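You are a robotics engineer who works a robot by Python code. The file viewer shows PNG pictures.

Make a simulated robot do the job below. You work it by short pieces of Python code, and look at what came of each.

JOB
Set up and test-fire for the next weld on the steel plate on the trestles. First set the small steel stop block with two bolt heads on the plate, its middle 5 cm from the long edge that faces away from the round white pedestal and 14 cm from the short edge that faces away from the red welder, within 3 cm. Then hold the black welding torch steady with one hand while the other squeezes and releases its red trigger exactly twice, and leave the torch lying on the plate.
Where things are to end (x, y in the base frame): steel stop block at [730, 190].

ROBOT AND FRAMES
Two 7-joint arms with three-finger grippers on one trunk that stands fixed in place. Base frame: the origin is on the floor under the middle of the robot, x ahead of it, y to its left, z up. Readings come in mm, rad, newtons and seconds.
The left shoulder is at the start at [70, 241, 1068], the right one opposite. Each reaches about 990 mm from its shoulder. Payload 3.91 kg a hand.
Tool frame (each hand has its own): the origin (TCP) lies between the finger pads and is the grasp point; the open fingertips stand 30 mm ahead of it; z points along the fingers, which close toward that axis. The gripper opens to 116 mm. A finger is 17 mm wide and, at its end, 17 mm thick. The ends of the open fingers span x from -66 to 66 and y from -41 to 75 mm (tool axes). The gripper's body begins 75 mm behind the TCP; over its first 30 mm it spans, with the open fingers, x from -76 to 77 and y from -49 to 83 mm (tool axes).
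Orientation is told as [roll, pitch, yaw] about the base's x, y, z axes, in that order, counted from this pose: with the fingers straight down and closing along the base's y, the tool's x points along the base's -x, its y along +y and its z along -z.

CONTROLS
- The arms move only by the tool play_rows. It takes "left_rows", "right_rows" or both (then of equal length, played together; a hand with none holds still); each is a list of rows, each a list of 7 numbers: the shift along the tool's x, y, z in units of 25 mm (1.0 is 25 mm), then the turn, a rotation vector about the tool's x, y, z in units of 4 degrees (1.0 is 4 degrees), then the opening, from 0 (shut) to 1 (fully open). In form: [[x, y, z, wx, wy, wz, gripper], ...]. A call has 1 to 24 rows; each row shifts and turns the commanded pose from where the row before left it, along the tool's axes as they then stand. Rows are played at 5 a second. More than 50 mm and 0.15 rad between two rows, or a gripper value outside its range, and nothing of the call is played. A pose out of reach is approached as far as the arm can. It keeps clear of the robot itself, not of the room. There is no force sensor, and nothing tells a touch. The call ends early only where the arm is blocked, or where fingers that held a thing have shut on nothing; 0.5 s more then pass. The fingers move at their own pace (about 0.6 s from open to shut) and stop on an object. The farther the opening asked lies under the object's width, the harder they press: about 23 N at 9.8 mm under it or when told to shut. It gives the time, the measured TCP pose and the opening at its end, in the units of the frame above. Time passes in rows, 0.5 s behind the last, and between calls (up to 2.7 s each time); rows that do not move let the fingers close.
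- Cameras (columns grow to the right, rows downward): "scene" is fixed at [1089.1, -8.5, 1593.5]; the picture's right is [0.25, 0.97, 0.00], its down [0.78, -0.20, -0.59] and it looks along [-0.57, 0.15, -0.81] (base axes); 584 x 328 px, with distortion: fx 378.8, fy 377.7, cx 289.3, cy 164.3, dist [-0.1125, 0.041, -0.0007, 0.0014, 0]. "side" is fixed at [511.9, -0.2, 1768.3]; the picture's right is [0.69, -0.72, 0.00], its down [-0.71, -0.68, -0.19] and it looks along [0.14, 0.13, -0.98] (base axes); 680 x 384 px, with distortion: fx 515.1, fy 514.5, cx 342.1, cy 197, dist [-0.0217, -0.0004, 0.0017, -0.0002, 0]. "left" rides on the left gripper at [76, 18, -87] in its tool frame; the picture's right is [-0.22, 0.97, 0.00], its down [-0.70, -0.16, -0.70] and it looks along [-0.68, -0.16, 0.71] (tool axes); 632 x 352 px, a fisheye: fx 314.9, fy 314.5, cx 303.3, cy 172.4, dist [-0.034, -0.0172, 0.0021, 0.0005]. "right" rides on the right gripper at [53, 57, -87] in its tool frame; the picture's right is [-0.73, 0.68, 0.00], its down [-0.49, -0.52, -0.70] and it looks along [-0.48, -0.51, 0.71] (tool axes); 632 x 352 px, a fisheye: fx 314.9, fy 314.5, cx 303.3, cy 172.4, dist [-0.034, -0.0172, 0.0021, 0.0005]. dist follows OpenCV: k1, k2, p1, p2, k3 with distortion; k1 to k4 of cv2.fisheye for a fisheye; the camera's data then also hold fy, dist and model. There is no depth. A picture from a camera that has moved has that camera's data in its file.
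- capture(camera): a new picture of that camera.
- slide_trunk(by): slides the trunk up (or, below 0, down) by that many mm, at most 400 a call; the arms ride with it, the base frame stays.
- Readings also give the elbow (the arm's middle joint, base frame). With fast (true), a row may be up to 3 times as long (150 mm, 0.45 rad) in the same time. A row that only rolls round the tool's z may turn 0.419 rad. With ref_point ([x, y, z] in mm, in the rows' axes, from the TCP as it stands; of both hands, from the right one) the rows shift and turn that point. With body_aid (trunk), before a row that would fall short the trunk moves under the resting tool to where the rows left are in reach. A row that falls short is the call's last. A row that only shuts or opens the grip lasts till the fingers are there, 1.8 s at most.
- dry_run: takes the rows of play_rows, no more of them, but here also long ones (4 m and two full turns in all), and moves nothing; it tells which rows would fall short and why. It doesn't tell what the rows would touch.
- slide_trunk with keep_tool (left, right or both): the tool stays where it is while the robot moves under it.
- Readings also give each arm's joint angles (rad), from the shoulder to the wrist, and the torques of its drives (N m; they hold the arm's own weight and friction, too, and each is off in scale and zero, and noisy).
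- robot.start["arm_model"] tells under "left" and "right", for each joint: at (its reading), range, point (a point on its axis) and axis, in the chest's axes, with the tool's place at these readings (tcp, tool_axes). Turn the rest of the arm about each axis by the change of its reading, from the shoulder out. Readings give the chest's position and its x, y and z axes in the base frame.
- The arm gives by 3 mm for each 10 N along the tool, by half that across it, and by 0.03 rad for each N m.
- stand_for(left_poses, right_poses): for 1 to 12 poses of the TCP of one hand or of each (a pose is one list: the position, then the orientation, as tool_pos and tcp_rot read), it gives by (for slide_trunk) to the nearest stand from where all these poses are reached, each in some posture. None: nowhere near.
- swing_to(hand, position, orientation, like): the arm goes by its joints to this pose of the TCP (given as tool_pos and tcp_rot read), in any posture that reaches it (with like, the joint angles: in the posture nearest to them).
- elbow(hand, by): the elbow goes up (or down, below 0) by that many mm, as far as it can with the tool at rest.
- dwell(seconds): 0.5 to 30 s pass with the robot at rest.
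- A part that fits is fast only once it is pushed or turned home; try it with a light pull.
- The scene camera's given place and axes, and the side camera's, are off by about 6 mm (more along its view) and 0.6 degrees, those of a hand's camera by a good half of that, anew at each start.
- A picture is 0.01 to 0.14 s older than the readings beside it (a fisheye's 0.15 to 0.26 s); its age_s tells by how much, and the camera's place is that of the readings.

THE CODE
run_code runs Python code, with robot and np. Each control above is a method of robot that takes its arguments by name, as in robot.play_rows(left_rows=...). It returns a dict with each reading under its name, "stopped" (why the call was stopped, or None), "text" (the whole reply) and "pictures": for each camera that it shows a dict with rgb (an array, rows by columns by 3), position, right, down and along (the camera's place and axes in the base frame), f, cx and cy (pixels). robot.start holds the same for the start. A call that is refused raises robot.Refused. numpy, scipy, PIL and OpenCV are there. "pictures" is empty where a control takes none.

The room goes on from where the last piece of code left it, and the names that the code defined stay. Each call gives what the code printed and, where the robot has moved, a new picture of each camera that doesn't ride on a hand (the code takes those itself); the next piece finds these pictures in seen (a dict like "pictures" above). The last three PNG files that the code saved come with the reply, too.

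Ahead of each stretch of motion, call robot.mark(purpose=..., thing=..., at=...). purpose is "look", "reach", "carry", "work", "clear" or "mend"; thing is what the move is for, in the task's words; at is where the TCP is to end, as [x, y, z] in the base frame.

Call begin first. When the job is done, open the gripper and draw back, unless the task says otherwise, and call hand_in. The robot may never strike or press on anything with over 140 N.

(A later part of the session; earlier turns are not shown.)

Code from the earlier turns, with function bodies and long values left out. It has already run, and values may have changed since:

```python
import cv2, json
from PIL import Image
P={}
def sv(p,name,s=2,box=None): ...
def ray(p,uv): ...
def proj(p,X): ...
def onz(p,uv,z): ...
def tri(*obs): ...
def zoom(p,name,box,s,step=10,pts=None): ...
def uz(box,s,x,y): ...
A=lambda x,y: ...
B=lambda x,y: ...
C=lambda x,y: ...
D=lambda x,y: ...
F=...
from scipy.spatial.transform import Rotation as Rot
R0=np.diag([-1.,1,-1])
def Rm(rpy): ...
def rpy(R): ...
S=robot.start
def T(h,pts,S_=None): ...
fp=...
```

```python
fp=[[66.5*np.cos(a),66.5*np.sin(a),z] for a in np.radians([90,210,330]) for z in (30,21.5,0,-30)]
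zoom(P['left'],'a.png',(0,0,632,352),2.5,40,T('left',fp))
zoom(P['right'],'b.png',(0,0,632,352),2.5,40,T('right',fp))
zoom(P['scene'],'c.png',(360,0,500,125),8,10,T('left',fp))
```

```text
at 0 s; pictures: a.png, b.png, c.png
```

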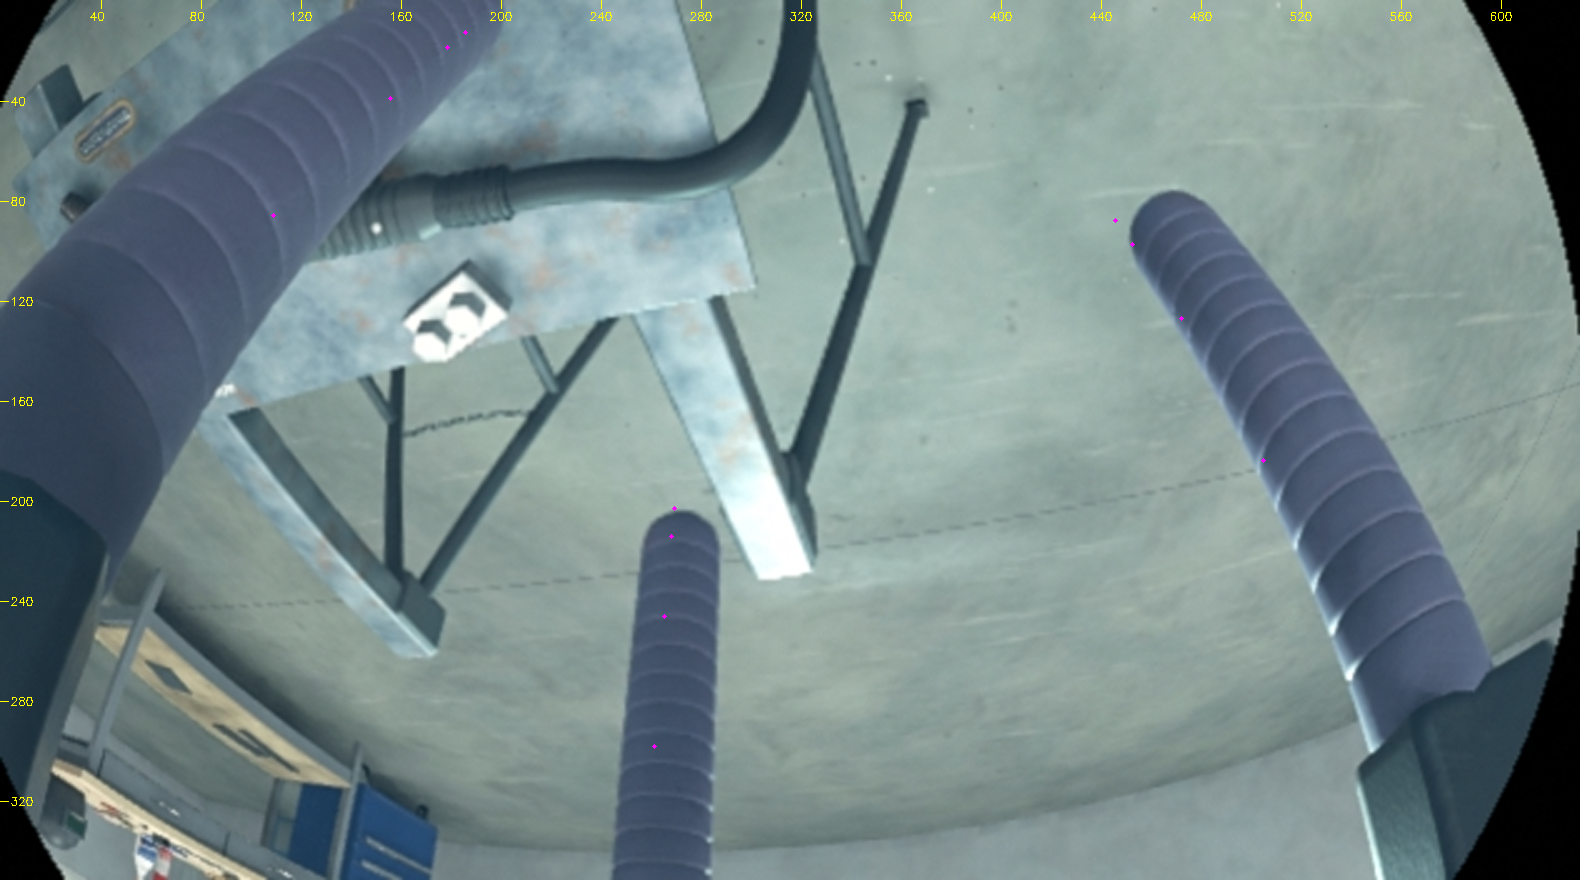

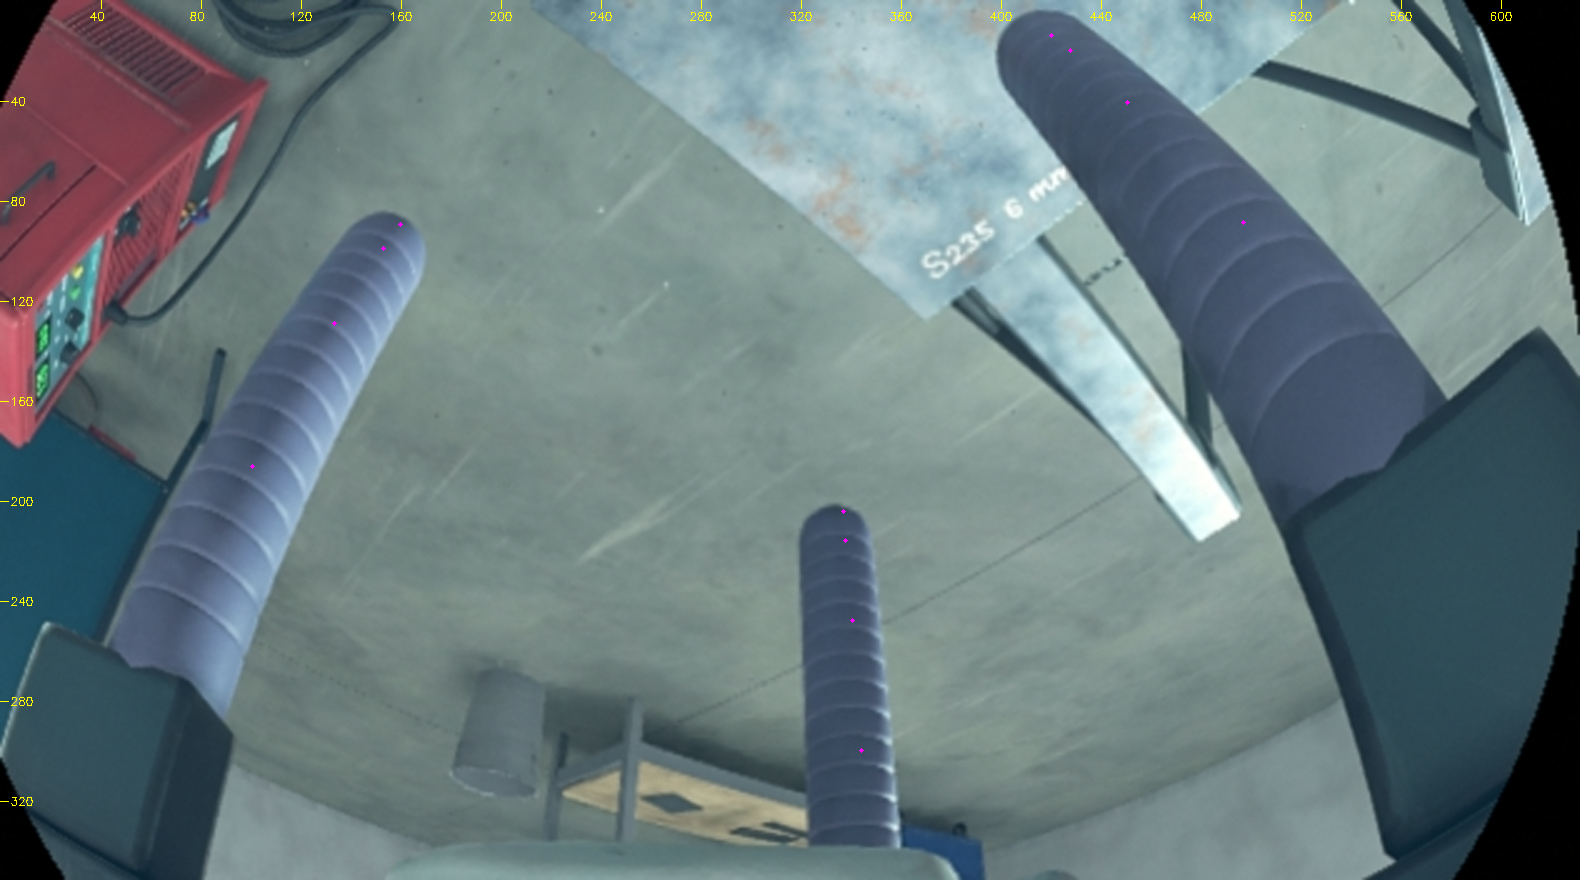

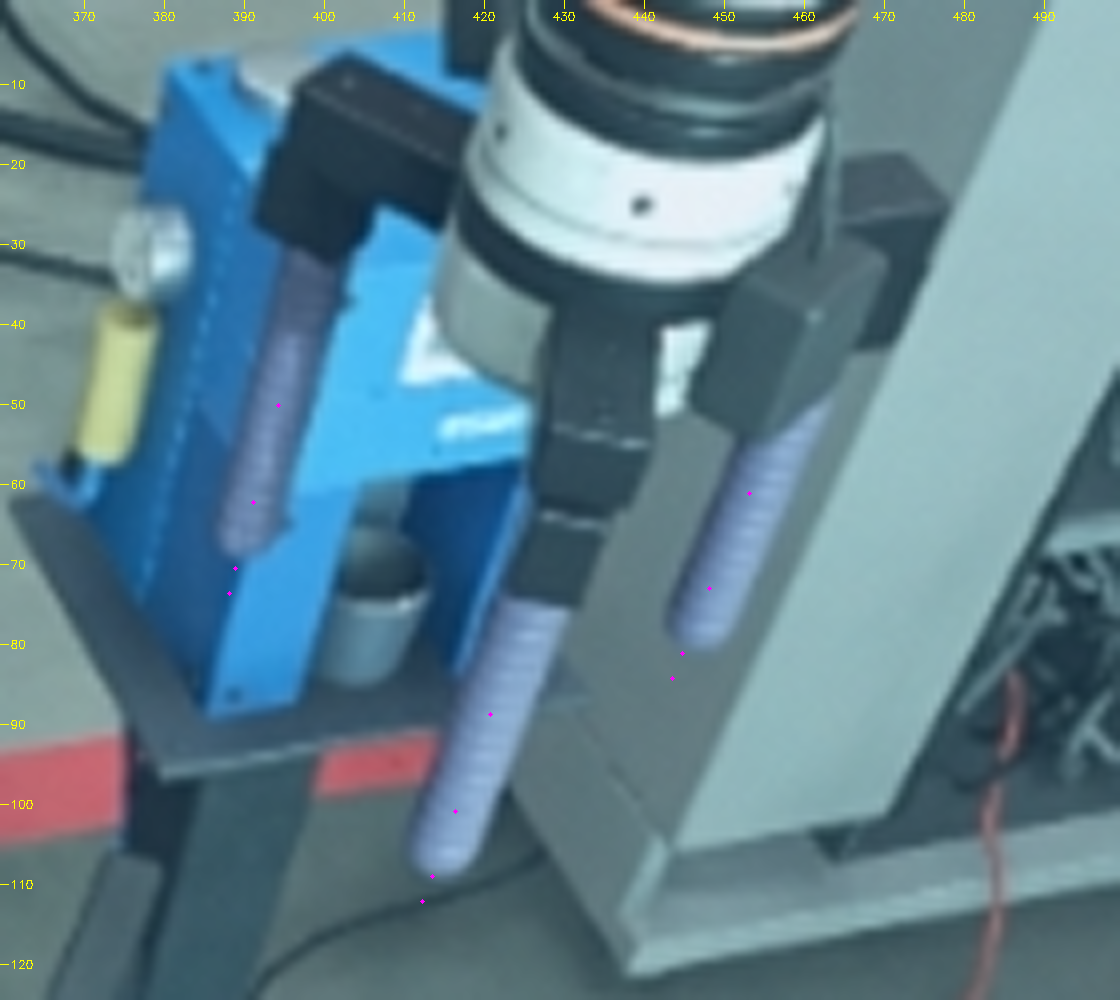

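```python
from scipy.optimize import least_squares
from scipy import ndimage as ndi
def rays(p,uv):
    K=np.array([[p['f'],0,p['cx']],[0,p['fy'],p['cy']],[0,0,1]])
    a=np.array(uv,float).reshape(-1,1,2)
    n=(cv2.fisheye.undistortPoints(a,K,np.array(p['dist'])) if p['model']=='fisheye' else cv2.undistortPoints(a,K,np.array(p['dist']))).reshape(-1,2)
    d=n[:,:1]*p['right']+n[:,1:]*p['down']+p['along']
    return np.array(p['position'],float),d/np.linalg.norm(d,axis=1)[:,None]
def corr(p,c):
    M=np.array([p['right'],p['down'],p['along']]).T
    M2=M@Rot.from_rotvec(np.radians(c[3:])).as_matrix()
    q=dict(p);q['position']=p['position']+M@c[:3];q['right'],q['down'],q['along']=M2.T
    return q
for c in P: P[c]['name']=c
def edges(p,rects):
    im=p['rgb'].astype(float);g=ndi.gaussian_filter(im[...,2]+im[...,0]-2*im[...,1],1)
    m=(g>10).astype(np.uint8);m=cv2.morphologyEx(m,cv2.MORPH_OPEN,np.ones((7,7)))
    cs,_=cv2.findContours(m,cv2.RETR_EXTERNAL,cv2.CHAIN_APPROX_NONE)
    pts=np.concatenate([c[:,0] for c in cs if len(c)>150])[::6].astype(float)
    sm=ndi.gaussian_filter(m.astype(float),3);gy,gx=np.gradient(sm)
    out=[]
    for r in rects:
        o=[]
        for q in pts[(pts[:,0]>r[0])&(pts[:,0]<r[2])&(pts[:,1]>r[1])&(pts[:,1]<r[3])]:
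            n=-np.array([gx[int(q[1]),int(q[0])],gy[int(q[1]),int(q[0])]]);n/=np.linalg.norm(n)+1e-9
            t=np.arange(-4,5,.2);v=ndi.map_coordinates(im[...,1],[q[1]+t*n[1],q[0]+t*n[0]],order=1)
            dv=ndi.gaussian_filter1d(v,3,order=1)
            if dv.max()>2.5:o.append(q+n*t[dv.argmax()])
        out.append(np.array(o))
    return out
E={'left':dict(zip([330,210,90],edges(P['left'],[(20,4,210,150),(235,195,300,345),(440,60,600,250)]))),
   'right':dict(zip([330,210,90],edges(P['right'],[(60,70,180,200),(310,190,370,320),(390,3,560,130)])))}
G=[('scene',uz((60,0),7,586,1085),'right',210),('scene',uz((60,0),7,954,848),'right',90),('scene',uz((60,0),7,581,764),'right',330),
('scene',uz((360,0),8,247,528),'left',330),('scene',uz((360,0),8,443,845),'left',210),('scene',uz((360,0),8,700,621),'left',90),
('side',uz((60,0),7,817,770),'left',330),('side',uz((60,0),7,1231,388),'left',210),('side',uz((360,260),7,502,830),'right',330),('side',uz((360,260),7,312,238),'right',90)]
def fing(a,r,z): return [r*np.cos(np.radians(a)),r*np.sin(np.radians(a)),z]
def capd(o,d,a,b):
    # distance of rays to segment a-b
    u=b-a;L=np.linalg.norm(u);u=u/L;w=a-o
    du=d@u;t=np.clip((du*(d@w)-w@u)/(1-du**2),0,L)
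    v=w+t[:,None]*u
    return np.linalg.norm(v-(v*d).sum(1)[:,None]*d,axis=1)
names=['scene','side','left','right']
onplate=['c_far_left','c_far_right','c_near_right','rust','S']
def BA():
    keys=list(F)
    def res(x,dbg=False):
        cal={n:x[6*i:6*i+6] for i,n in enumerate(names)};zp,rf,rr,zt=x[24:28];X=x[28:].reshape(-1,3)
        r=[]
        for n in names:
            k=1 if n in('scene','side') else .6
            r+=list(cal[n]/(k*np.array([5,5,8,.5,.5,.5])))
        r+=[(rf-8.5)/.3,(rr-66.5)/.4,(zt-21.5)/.4]
        for k,Xk in zip(keys,X):
            for p,uv in F[k]:
                e=proj(corr(p,cal[p['name']]),Xk)[0]-uv;r+=list(e/.6)
                if dbg and np.abs(e).max()>.9:print(k,p['name'],e)
            if k in onplate:r.append((Xk[2]-zp)/.3)
        for cam,uv,h,a in G:
            e=proj(corr(P[cam],cal[cam]),T(h,fing(a,rr,zt)))[0]-uv;r+=list(e/.8)
            if dbg and np.abs(e).max()>.9:print(cam,h,a,e)
        for h in E:
            for a,uv in E[h].items():
                o,d=rays(corr(P[h],cal[h]),uv);e=capd(o,d,T(h,fing(a,rr,zt))[0],T(h,fing(a,rr,-80))[0])-rf
                r+=list(e/.6)
                if dbg:print(h,a,len(e),e.std().round(2))
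        return np.array(r)
    x0=np.r_[np.zeros(24),813,8.5,66.5,21.5,np.concatenate([tri(*F[k])[0] for k in keys])]
    s=least_squares(res,x0,loss='soft_l1');res(s.x,True)
    cov=np.linalg.inv(s.jac.T@s.jac)
    cal={n:s.x[6*i:6*i+6] for i,n in enumerate(names)}
    print(cal,s.x[24:28],'sd z',cov[24,24]**.5)
    W=dict(zip(keys,s.x[28:].reshape(-1,3)))
    for k in W:print(k,W[k].round(1))
    return cal,W,s.x[24]
cal,W,ZP=BA()
```

```text
Traceback (most recent call last):
  File "code6", line 77, in <module>
    cal,W,ZP=BA()
             ~~^^
  File "code6", line 70, in BA
    s=least_squares(res,x0,loss='soft_l1');res(s.x,True)
  File "code6", line 65, in res
    o,d=rays(corr(P[h],cal[h]),uv);e=capd(o,d,T(h,fing(a,rr,zt))[0],T(h,fing(a,rr,-80))[0])-rf
        ~~~~^^^^^^^^^^^^^^^^^^^^^^
  File "code6", line 7, in rays
    n=(cv2.fisheye.undistortPoints(a,K,np.array(p['dist'])) if p['model']=='fisheye' else cv2.undistortPoints(a,K,np.array(p['dist']))).reshape(-1,2)
      ^^^^^^^^^^^^^^^^^^^^^^^^^^^^^^^^^^^^^^^^^^^^^^^^^^^^^^^^^^^^^^^^^^^^^^^^^^^^^^^^^^^^^^^^^^^^^^^^^^^^^^^^^^^^^^^^^^^^^^^^^^^^^^^^^^^^^^^^^
AttributeError: 'NoneType' object has no attribute 'reshape'
at 0 s; pictures: none, as the robot has not moved
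```

```python
print({h:{a:len(v) for a,v in E[h].items()} for h in E})
for h in E:
    im=P[h]['rgb'].astype(float);print(im[260,270],im[260,340],im[150,500],im[150,120],im[60,120],im[60,470],im[200,400])
    g=ndi.gaussian_filter(im[...,2]+im[...,0]-2*im[...,1],1)
    v=np.repeat(np.clip(g*3+128,0,255).astype(np.uint8)[...,None],3,2)
    for a in E[h]:
        for q in E[h][a]: v[int(round(q[1])),int(round(q[0]))]=(255,0,0)
    sv(v,h+'.png',2)
```

```text
{'left': {330: 0, 210: 0, 90: 15}, 'right': {330: 8, 210: 0, 90: 0}}
[ 63.  77. 100.] [147. 166. 158.] [ 75.  89. 112.] [142. 172. 180.] [ 88.  99. 125.] [152. 173. 166.] [145. 165. 160.]
[117. 137. 132.] [ 69.  83. 104.] [ 67.  82. 104.] [ 89. 103. 130.] [100. 120. 118.] [ 70.  87. 110.] [131. 151. 147.]
at 0 s; pictures: left.png, right.png
```

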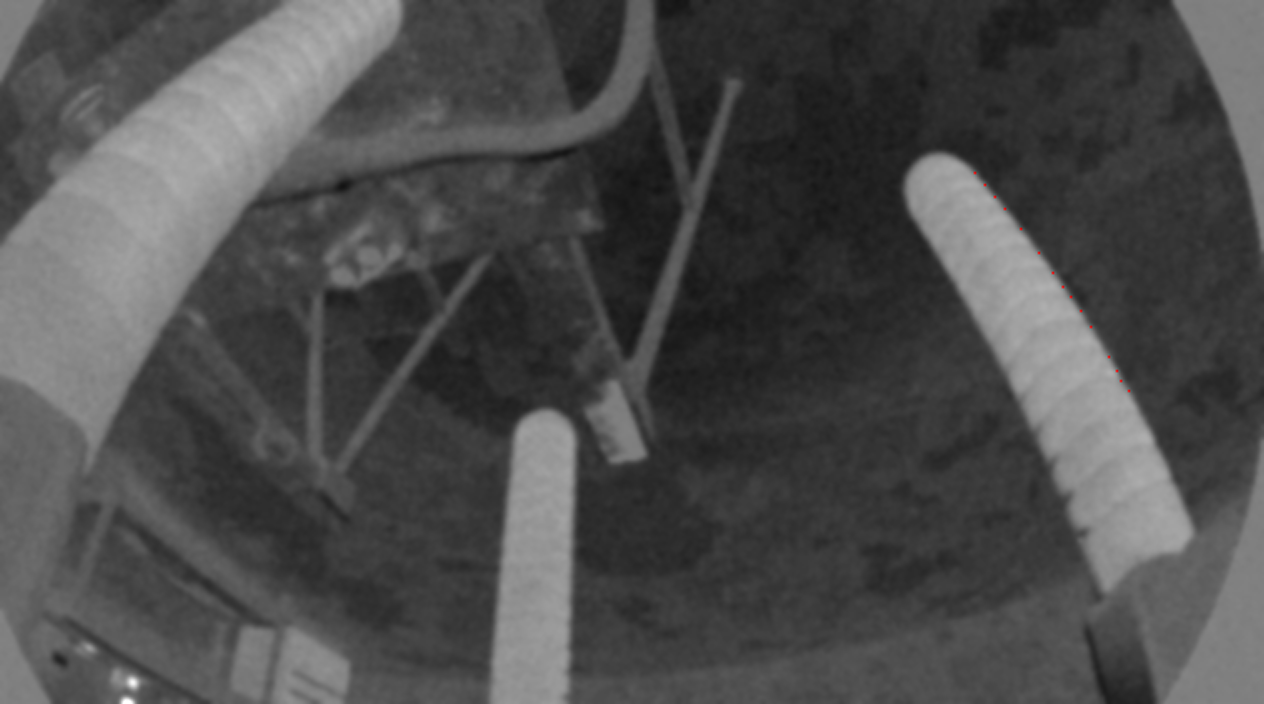

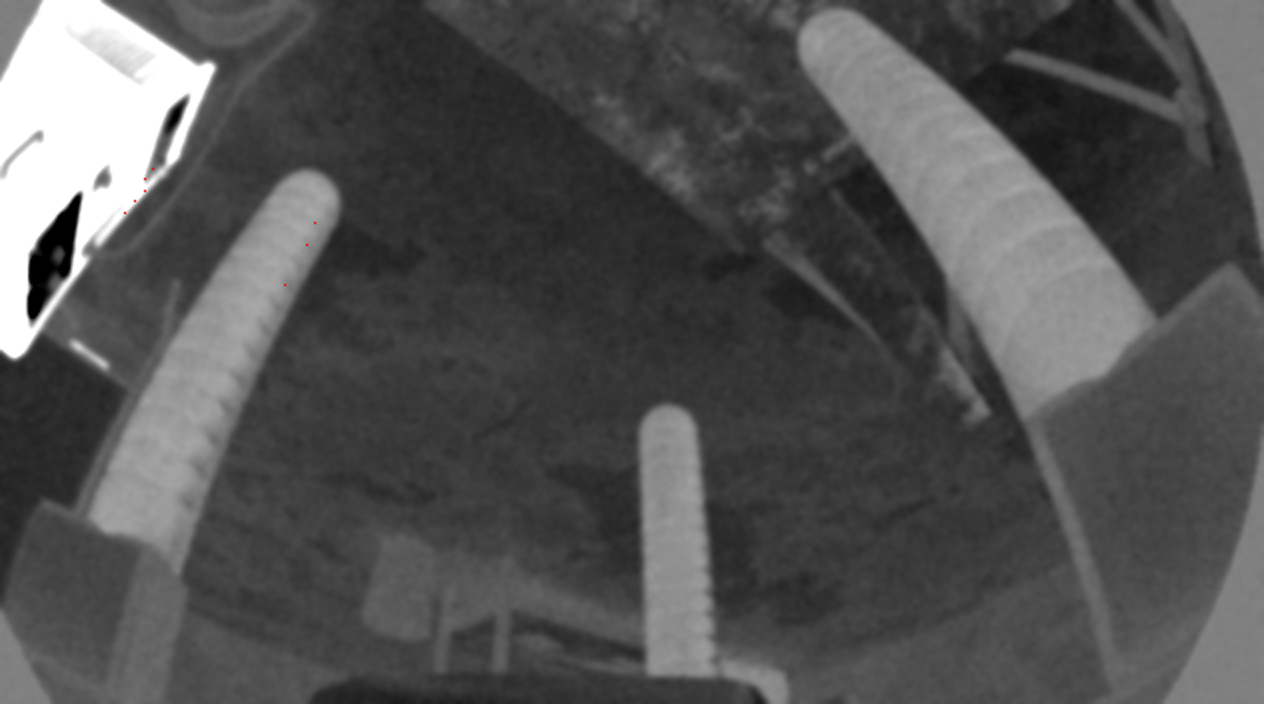

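```python
def edges(p,rects):
    im=p['rgb'].astype(float);g=ndi.gaussian_filter(im[...,2]+im[...,0]-2*im[...,1],1)
    m=(g>-3).astype(np.uint8);m=cv2.morphologyEx(m,cv2.MORPH_OPEN,cv2.getStructuringElement(2,(15,15)))
    cs,_=cv2.findContours(m,cv2.RETR_LIST,cv2.CHAIN_APPROX_NONE)
    pts=np.concatenate([c[:,0] for c in cs if len(c)>150])[::6].astype(float)
    sm=ndi.gaussian_filter(m.astype(float),3);gy,gx=np.gradient(sm)
    out=[]
    for r in rects:
        o=[]
        for q in pts[(pts[:,0]>r[0])&(pts[:,0]<r[2])&(pts[:,1]>r[1])&(pts[:,1]<r[3])]:
            n=-np.array([gx[int(q[1]),int(q[0])],gy[int(q[1]),int(q[0])]]);n/=np.linalg.norm(n)+1e-9
            t=np.arange(-4,5,.1);v=ndi.map_coordinates(im[...,1],[q[1]+t*n[1],q[0]+t*n[0]],order=1)
            dv=ndi.gaussian_filter1d(v,6,order=1)
            if dv.max()>1.25:o.append(q+n*t[dv.argmax()])
        out.append(np.array(o))
    return out
E={'left':dict(zip([330,210,90],edges(P['left'],[(20,4,210,150),(235,195,291,345),(440,60,600,250)]))),
   'right':dict(zip([330,210,90],edges(P['right'],[(95,75,180,200),(310,190,370,320),(390,3,560,130)])))}
cal,W,ZP=BA()
```

```text
bead scene [ 1.016 -0.186]
side right 330 [-0.295  1.084]
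left 330 27 0.29
left 210 47 0.2
left 90 62 0.33
right 330 11 0.67
right 210 38 0.51
right 90 46 0.14
{'scene': array([ 0.268,  0.707,  9.301, -0.635,  0.116, -0.558]), 'side': array([3.053, 0.1  , 3.181, 0.235, 0.035, 0.004]), 'left': array([-3.959, -0.672, 10.392,  0.182,  0.211,  0.029]), 'right': array([ 3.261, -1.033, -2.79 , -0.161, -0.251, -0.074])} [805.32    8.122  66.469  21.447] sd z 1.5819295338816408
c_far_left [778.7 334.4 805.3]
c_far_right [ 777.8 -193.1  805.3]
c_near_right [ 498.9 -193.1  805.4]
screw_rear [662.5 154.3 844.9]
screw_front [649.   59.9 845.5]
blk1 [737.7 121.3 821.7]
blk2 [715.8 177.4 821.1]
blk3 [751.5 190.5 821.3]
blk4 [772.8 135.  823.2]
bolt1 [749.4 141.3 837.5]
bolt2 [737.6 170.9 837.6]
trigf [624.3  57.9 830.2]
trigr [632.6 108.4 829.3]
nut [645.3  26.6 826.4]
bead [525.2 -48.1 805.9]
bead2 [524.1 214.1 803.7]
rust [766.9 324.5 805.3]
S [ 752.3 -164.   805.3]
at 0 s; pictures: none, as the robot has not moved
```

```python
def cc(p,n): 
    p['name']=n;return corr(p,cal[n])
def ortho(p,name,xr,yr,z,s=5,pts=None):
    ys=np.arange(yr[0],yr[1],1/s);xs=np.arange(xr[0],xr[1],1/s)
    Y,X=np.meshgrid(ys,xs);uv=proj(p,np.c_[X.ravel(),Y.ravel(),np.full(X.size,z)]).astype(np.float32)
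    im=cv2.remap(np.ascontiguousarray(p['rgb']),uv[:,0].reshape(X.shape),uv[:,1].reshape(X.shape),cv2.INTER_CUBIC)
    for y in range(yr[0],yr[1],20):
        cv2.putText(im,str(y),(int((y-yr[0])*s)-10,14),0,.4,(255,255,0),1)
        for x in range(xr[0],xr[1],20): cv2.drawMarker(im,(int((y-yr[0])*s),int((x-xr[0])*s)),(255,255,0),0,5)
    for x in range(xr[0],xr[1],20):cv2.putText(im,str(x),(4,int((x-xr[0])*s)+4),0,.4,(255,255,0),1)
    if pts is not None:
        for q in pts:cv2.circle(im,(int((q[1]-yr[0])*s),int((q[0]-xr[0])*s)),int(8.5*s),(255,0,255),1)
    Image.fromarray(im).save(name)
ortho(cc(P['side'],'side'),'a.png',(600,800),(0,280),825.3)
ortho(cc(P['scene'],'scene'),'b.png',(600,800),(0,280),825.3)
ortho(cc(P['left'],'left'),'c.png',(600,800),(0,280),825.3)
```

```text
at 0 s; pictures: a.png, b.png, c.png
```

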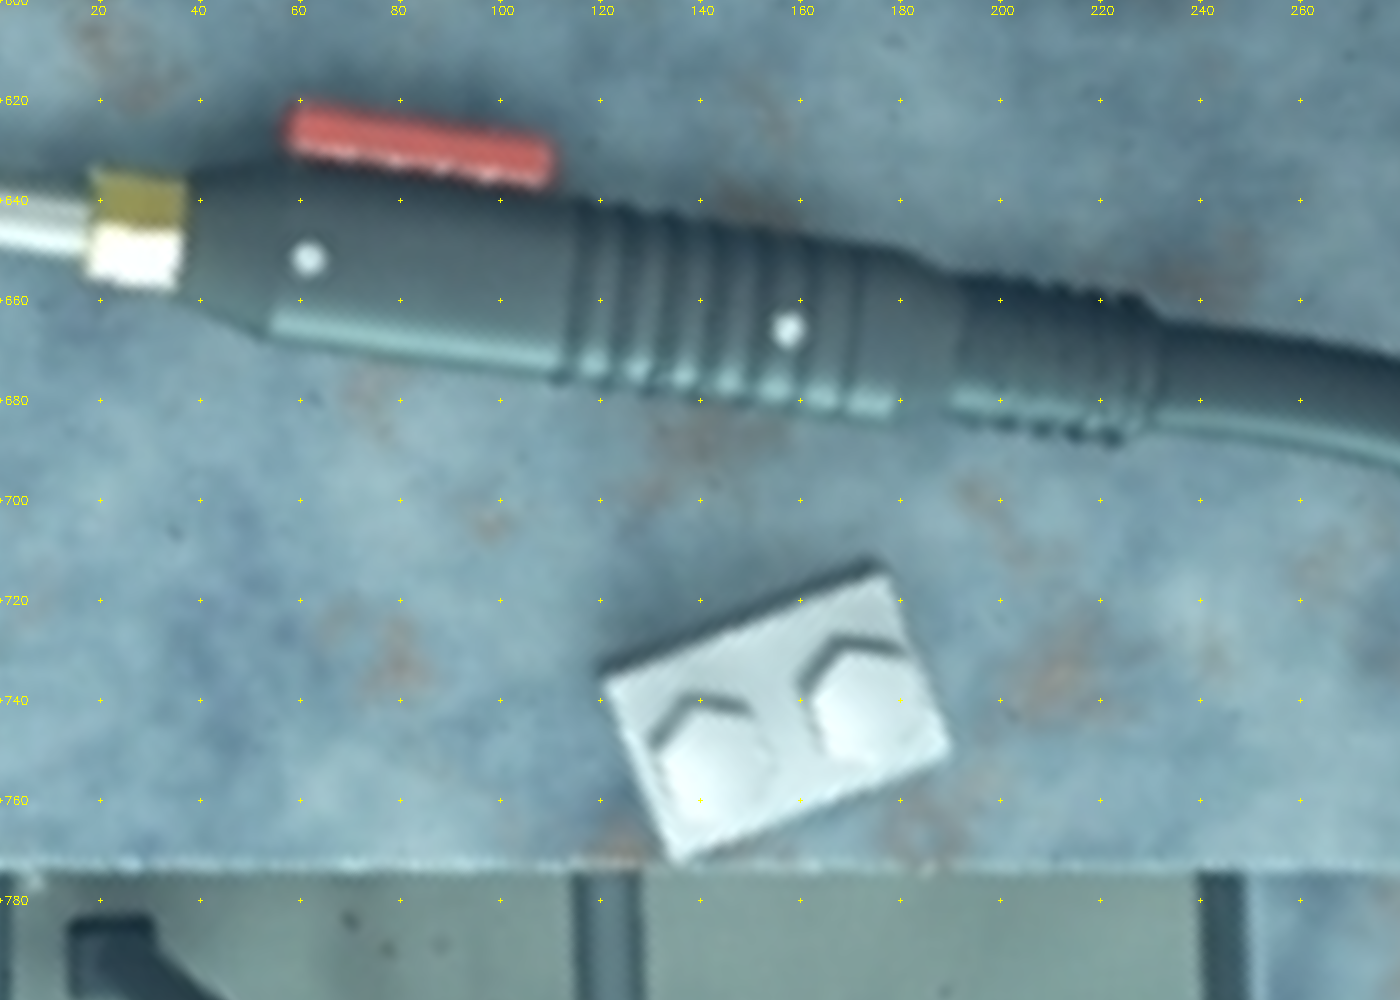

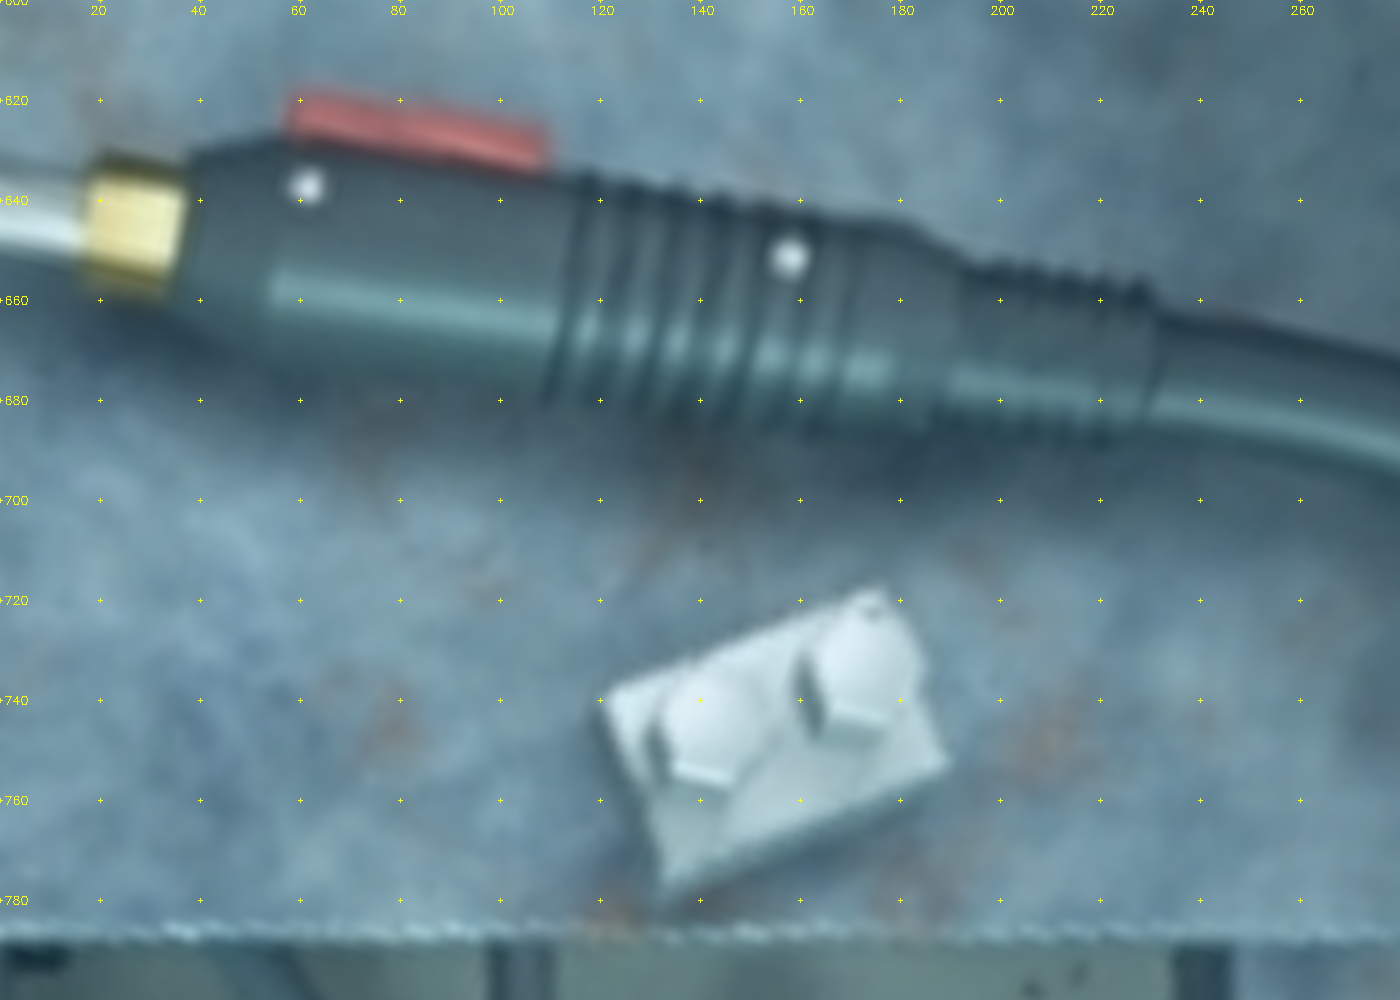

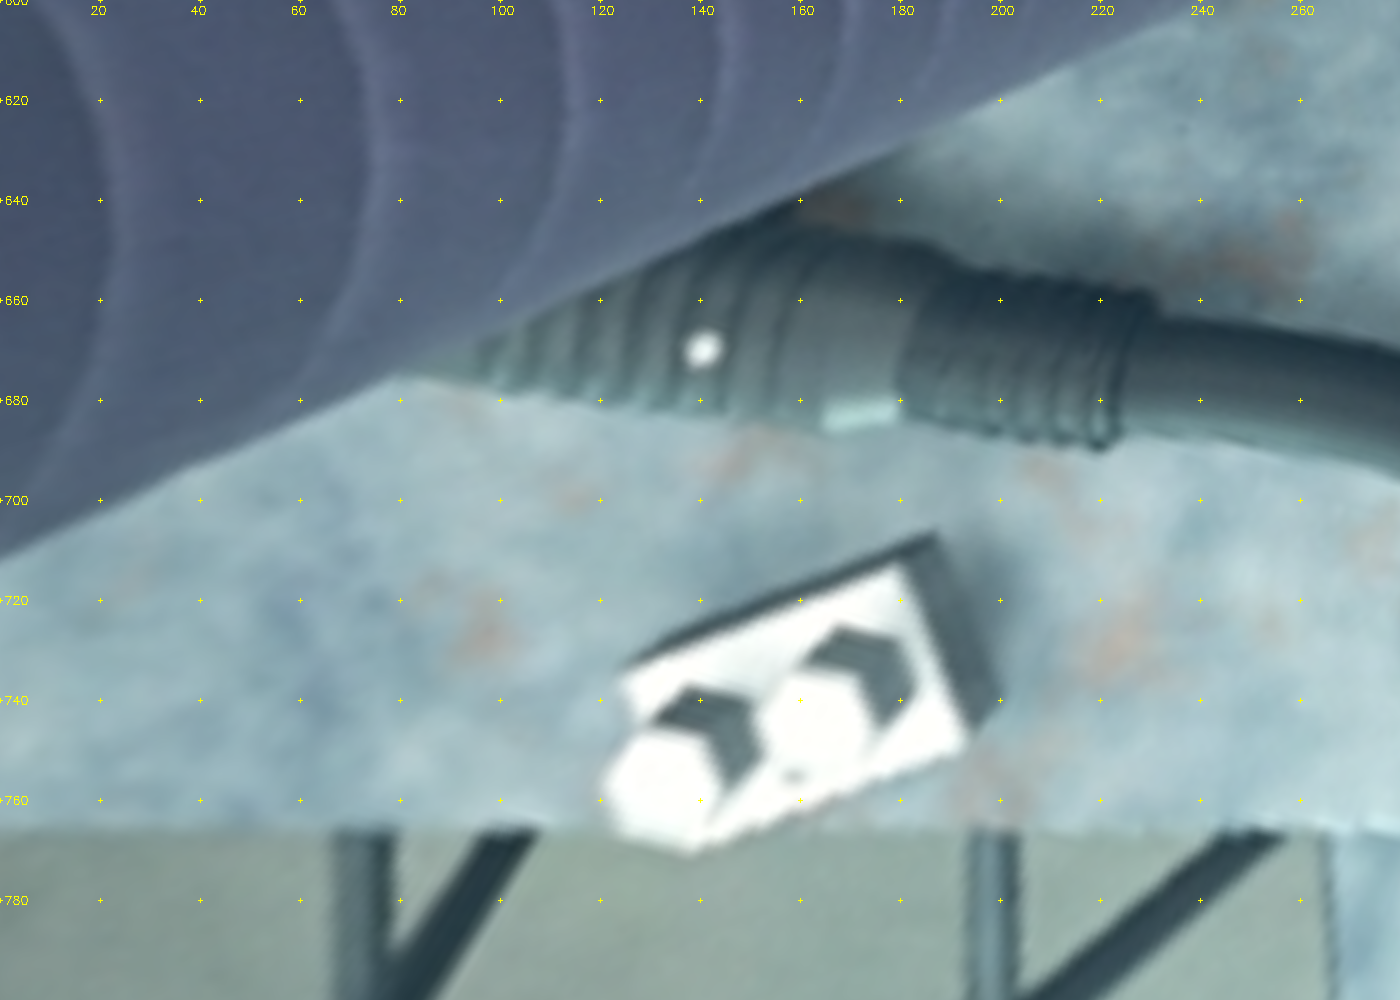

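```python
from scipy.spatial.transform import Slerp
from scipy.special import comb
cur=robot.start
def pose(h): return np.array(cur[h+'_tool_pos'],float),Rm(cur[h+'_tcp_rot'])
def sstep(t): t=np.clip(t,0,1);return t*t*(3-2*t)
def path(p0,R0_,ctrl,R1,g0,g1,n,rwin=(0,1),gwin=(0,1)):
    Cc=np.array([p0]+list(ctrl),float);k=len(Cc)-1;t=np.linspace(0,1,400)
    Bz=sum(comb(k,i)*(t**i*(1-t)**(k-i))[:,None]*Cc[i] for i in range(k+1))
    L=np.r_[0,np.cumsum(np.linalg.norm(np.diff(Bz,axis=0),axis=1))]
    rv=Rot.from_matrix(R1@R0_.T).as_rotvec();out=[]
    for i in range(1,n+1):
        u=i/n;s=sstep(u)*L[-1]
        p=np.array([np.interp(s,L,Bz[:,j]) for j in range(3)])
        R=Rot.from_rotvec(rv*sstep((u-rwin[0])/(rwin[1]-rwin[0]))).as_matrix()@R0_
        out.append((p,R,g0+(g1-g0)*np.clip((u-gwin[0])/(gwin[1]-gwin[0]),0,1)))
    return out
def rows(p,R,pts):
    o=[]
    for q,Q,g in pts:
        o.append([float(v) for v in np.r_[R.T@(q-p)/25,np.degrees(Rot.from_matrix(R.T@Q).as_rotvec())/4,g]]);p,R=q,Q
    return o
def play(**k):
    global cur
    cur=robot.play_rows(**k);print(cur['text']);return cur
def shot(n):
    p=robot.capture(camera=n)['pictures'][n];p['name']=n;return p
p0,Q0=pose('left')
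Rb=Rm([0,0,np.radians(21.2)])
r1=rows(p0,Q0,path(p0,Q0,[[742,162.4,1010],[742,162.4,893]],Rb,1,.62,16,(0,.9),(.3,.8)))
print(np.abs(np.array(r1)).max(0))
print(robot.dry_run(left_rows=r1)['text'])
```

```text
[0.49  1.04  0.893 0.001 0.003 0.549 1.   ]
every row is in reach
at 0 s; pictures: scene, side
```

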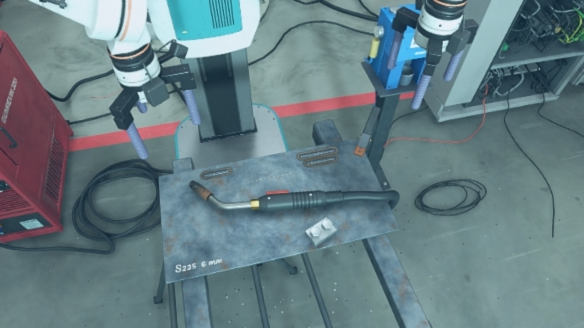

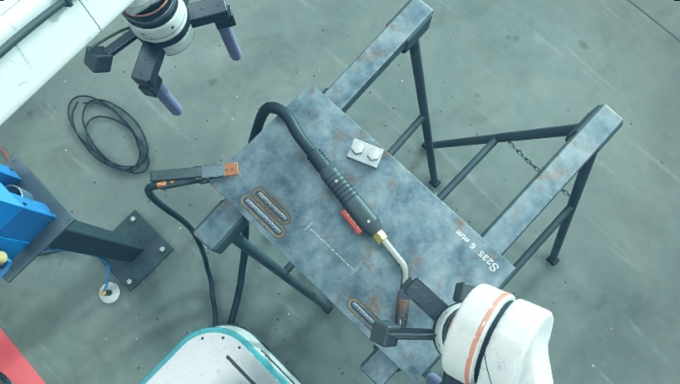

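```python
robot.mark(purpose='reach',thing='steel stop block',at=[742,162,838])
play(left_rows=r1)
S1=cur
P1={n:shot(n) for n in ['left','scene','side']}
fp=[fing(a,cur['left_opening']/2+8.5,21.5) for a in (90,210,330)]
pts=np.r_[T('left',fp,cur),[W[k] for k in W]]
zoom(cc(P1['left'],'left'),'a.png',(0,0,632,352),2.5,40,pts)
zoom(cc(P1['scene'],'scene'),'b.png',(250,130,410,260),8,10,pts)
```

```text
clock: 3.8
left_tool_pos: [741.2, 160.2, 892.6]
left_tcp_rot: [0.001, -0.002, 0.364]
left_opening: 71.8
left_joint angles: [2.243, -0.204, -0.091, 1.15, 0.581, -1.292, 0.726]
left_joint torques: [42.05, 1.74, -2.07, -11.28, -0.01, -0.02, -0.14]
left_elbow: [374.5, 168.0, 1269.9]
right_tool_pos: [579.9, -124.2, 1081.6]
right_tcp_rot: [0.002, 0.001, -0.001]
right_opening: 116.1
right_joint angles: [2.466, 0.506, 0.96, 1.618, 1.759, 1.796, -2.868]
right_joint torques: [28.66, 1.78, 12.29, -11.87, 0.09, -0.16, 0.03]
right_elbow: [293.1, -398.7, 1317.3]
left joints allow a turn about the tool's z of: [4.538, -1.222]
trunk travel left (down, up): [-605.0, 235.0]
chest position: [4.6, -0.6, 1068.3]
chest axes: [[1.0, 0.0, -0.0043], [0.0, 1.0, 0.001], [0.0043, -0.001, 1.0]]
at 4 s; pictures: scene, side, a.png, b.png
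```

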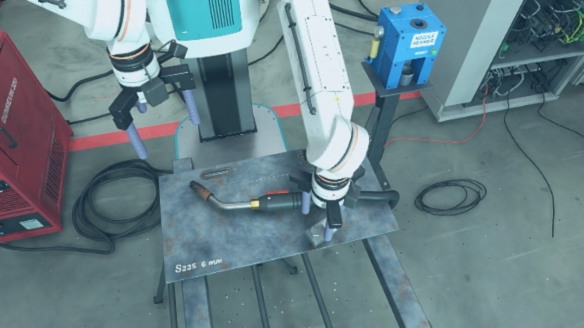

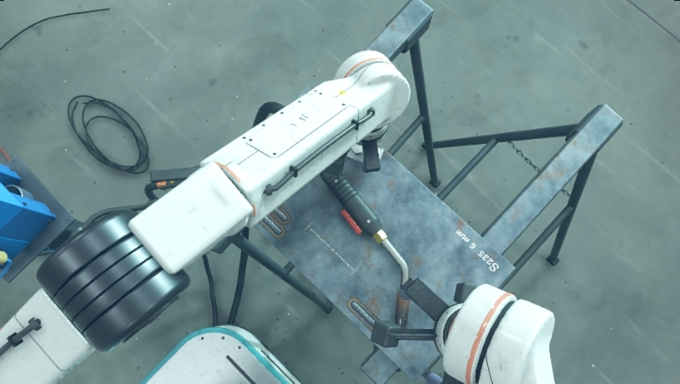

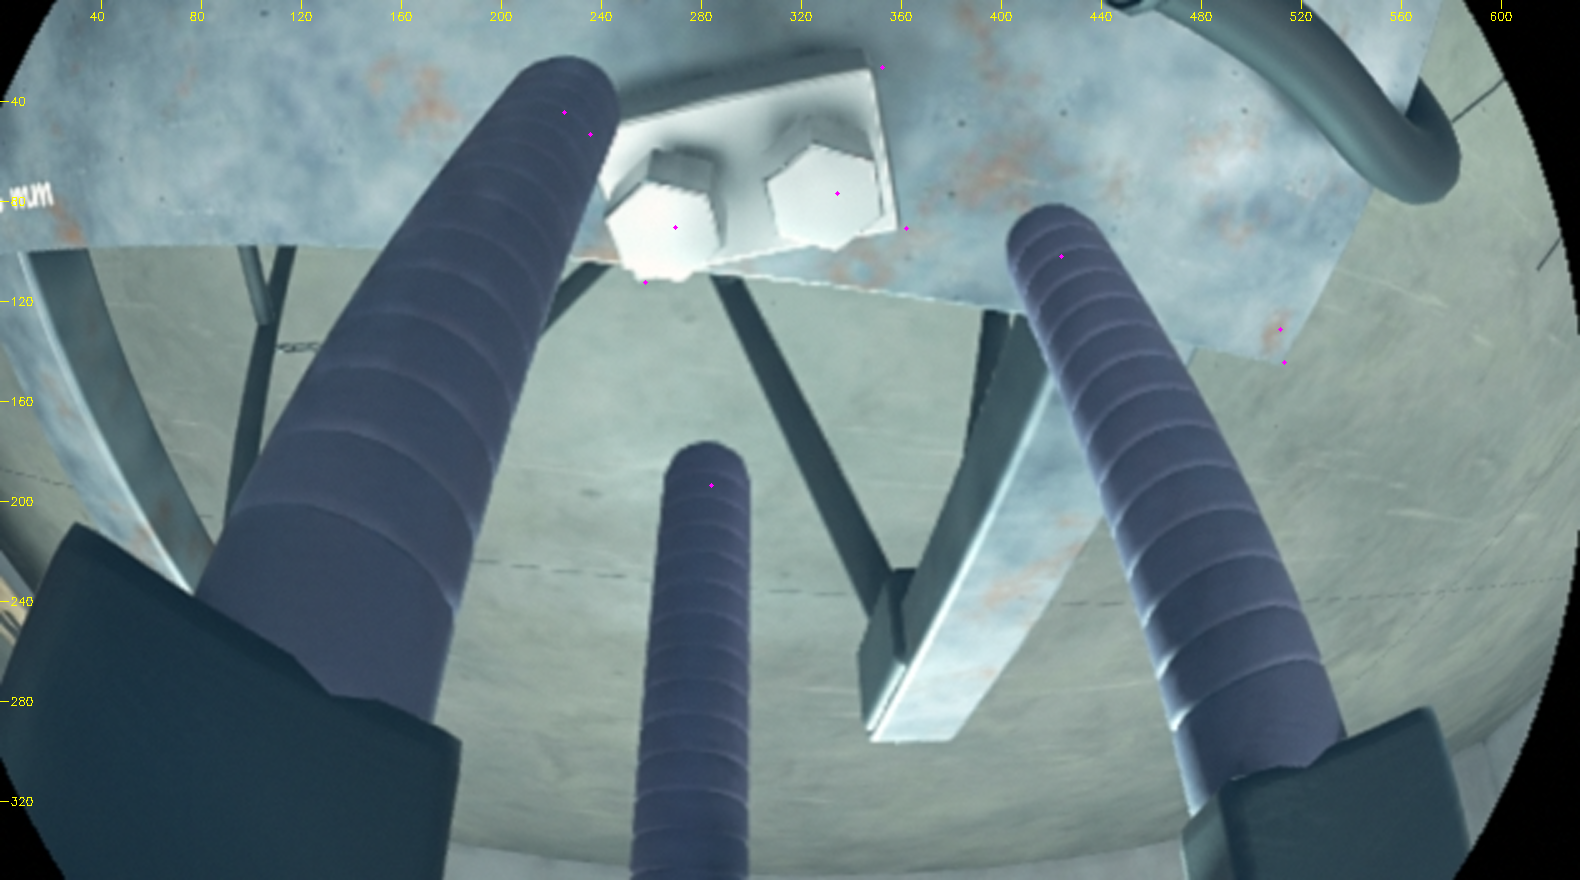

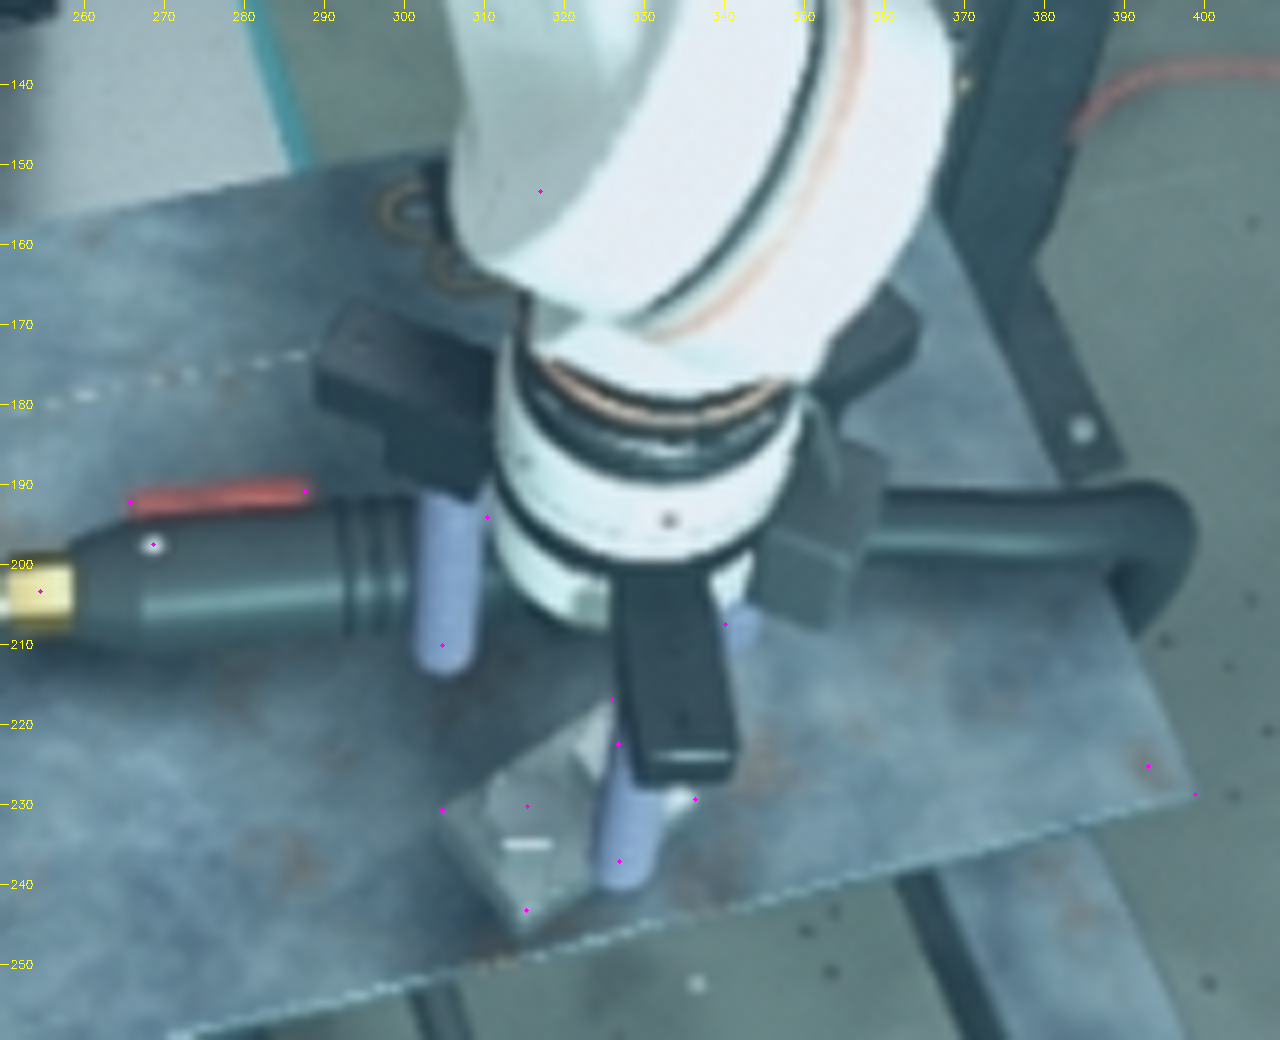

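```python
L1=lambda x,y:(P1['left'],uz((0,0),2.5,x,y))
zoom(P1['left'],'a.png',(230,5,380,125),9,10)
ortho(cc(P1['left'],'left'),'b.png',(680,800),(0,340),806,4)
ortho(cc(P['left'],'left'),'c.png',(680,800),(0,340),806,4)
for k,o in {'blk2':L1(871,69),'blk3':L1(897,230),'bolt1':L1(664,230),'bolt2':L1(825,195),'c_far_left':L1(1281,364),'rust':L1(1276,330)}.items():
    obs=[(cc(p,p['name']),uv) for p,uv in F[k]+[o]]
    print(k,W[k],tri(*obs),tri(obs[-1],obs[-2]))
print('bottom2',tri((cc(P1['left'],'left'),L1(864,47)[1]),(cc(P['left'],'left'),C(938,519)[1])))
```

```text
blk2 [715.791 177.377 821.123] (array([716.1, 176.8, 820.8]), [np.float64(0.3), np.float64(1.3), np.float64(0.4), np.float64(1.5)]) (array([717.3, 175.8, 818.4]), [np.float64(0.1), np.float64(0.1)])
blk3 [751.473 190.536 821.298] (array([751.7, 190. , 821.4]), [np.float64(0.8), np.float64(0.3), np.float64(0.8), np.float64(1.5)]) (array([753.5, 189.4, 818.8]), [np.float64(0.2), np.float64(0.2)])
bolt1 [749.394 141.256 837.496] (array([749.5, 140.6, 837.9]), [np.float64(0.6), np.float64(0.5), np.float64(1.4), np.float64(1.6)]) (array([752.6, 138.9, 833.4]), [np.float64(0.1), np.float64(0.1)])
bolt2 [737.576 170.856 837.591] (array([737.9, 170.3, 837.7]), [np.float64(0.6), np.float64(1.1), np.float64(0.8), np.float64(1.7)]) (array([739.2, 169.1, 834.9]), [np.float64(0.5), np.float64(0.5)])
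c_far_left [778.729 334.408 805.297] (array([779.1, 334.4, 804.9]), [np.float64(0.3), np.float64(0.7), np.float64(0.1), np.float64(0.8)]) (array([779.6, 334.3, 804.7]), [np.float64(0.4), np.float64(0.4)])
rust [766.94  324.525 805.333] (array([767.4, 324.5, 805. ]), [np.float64(0.6), np.float64(1.1), np.float64(0.9), np.float64(1.1)]) (array([767.6, 323.6, 804.5]), [np.float64(0.4), np.float64(0.4)])
bottom2 (array([716.2, 175.7, 805.8]), [np.float64(0.0), np.float64(0.0)])
at 4 s; pictures: a.png, b.png, c.png
```

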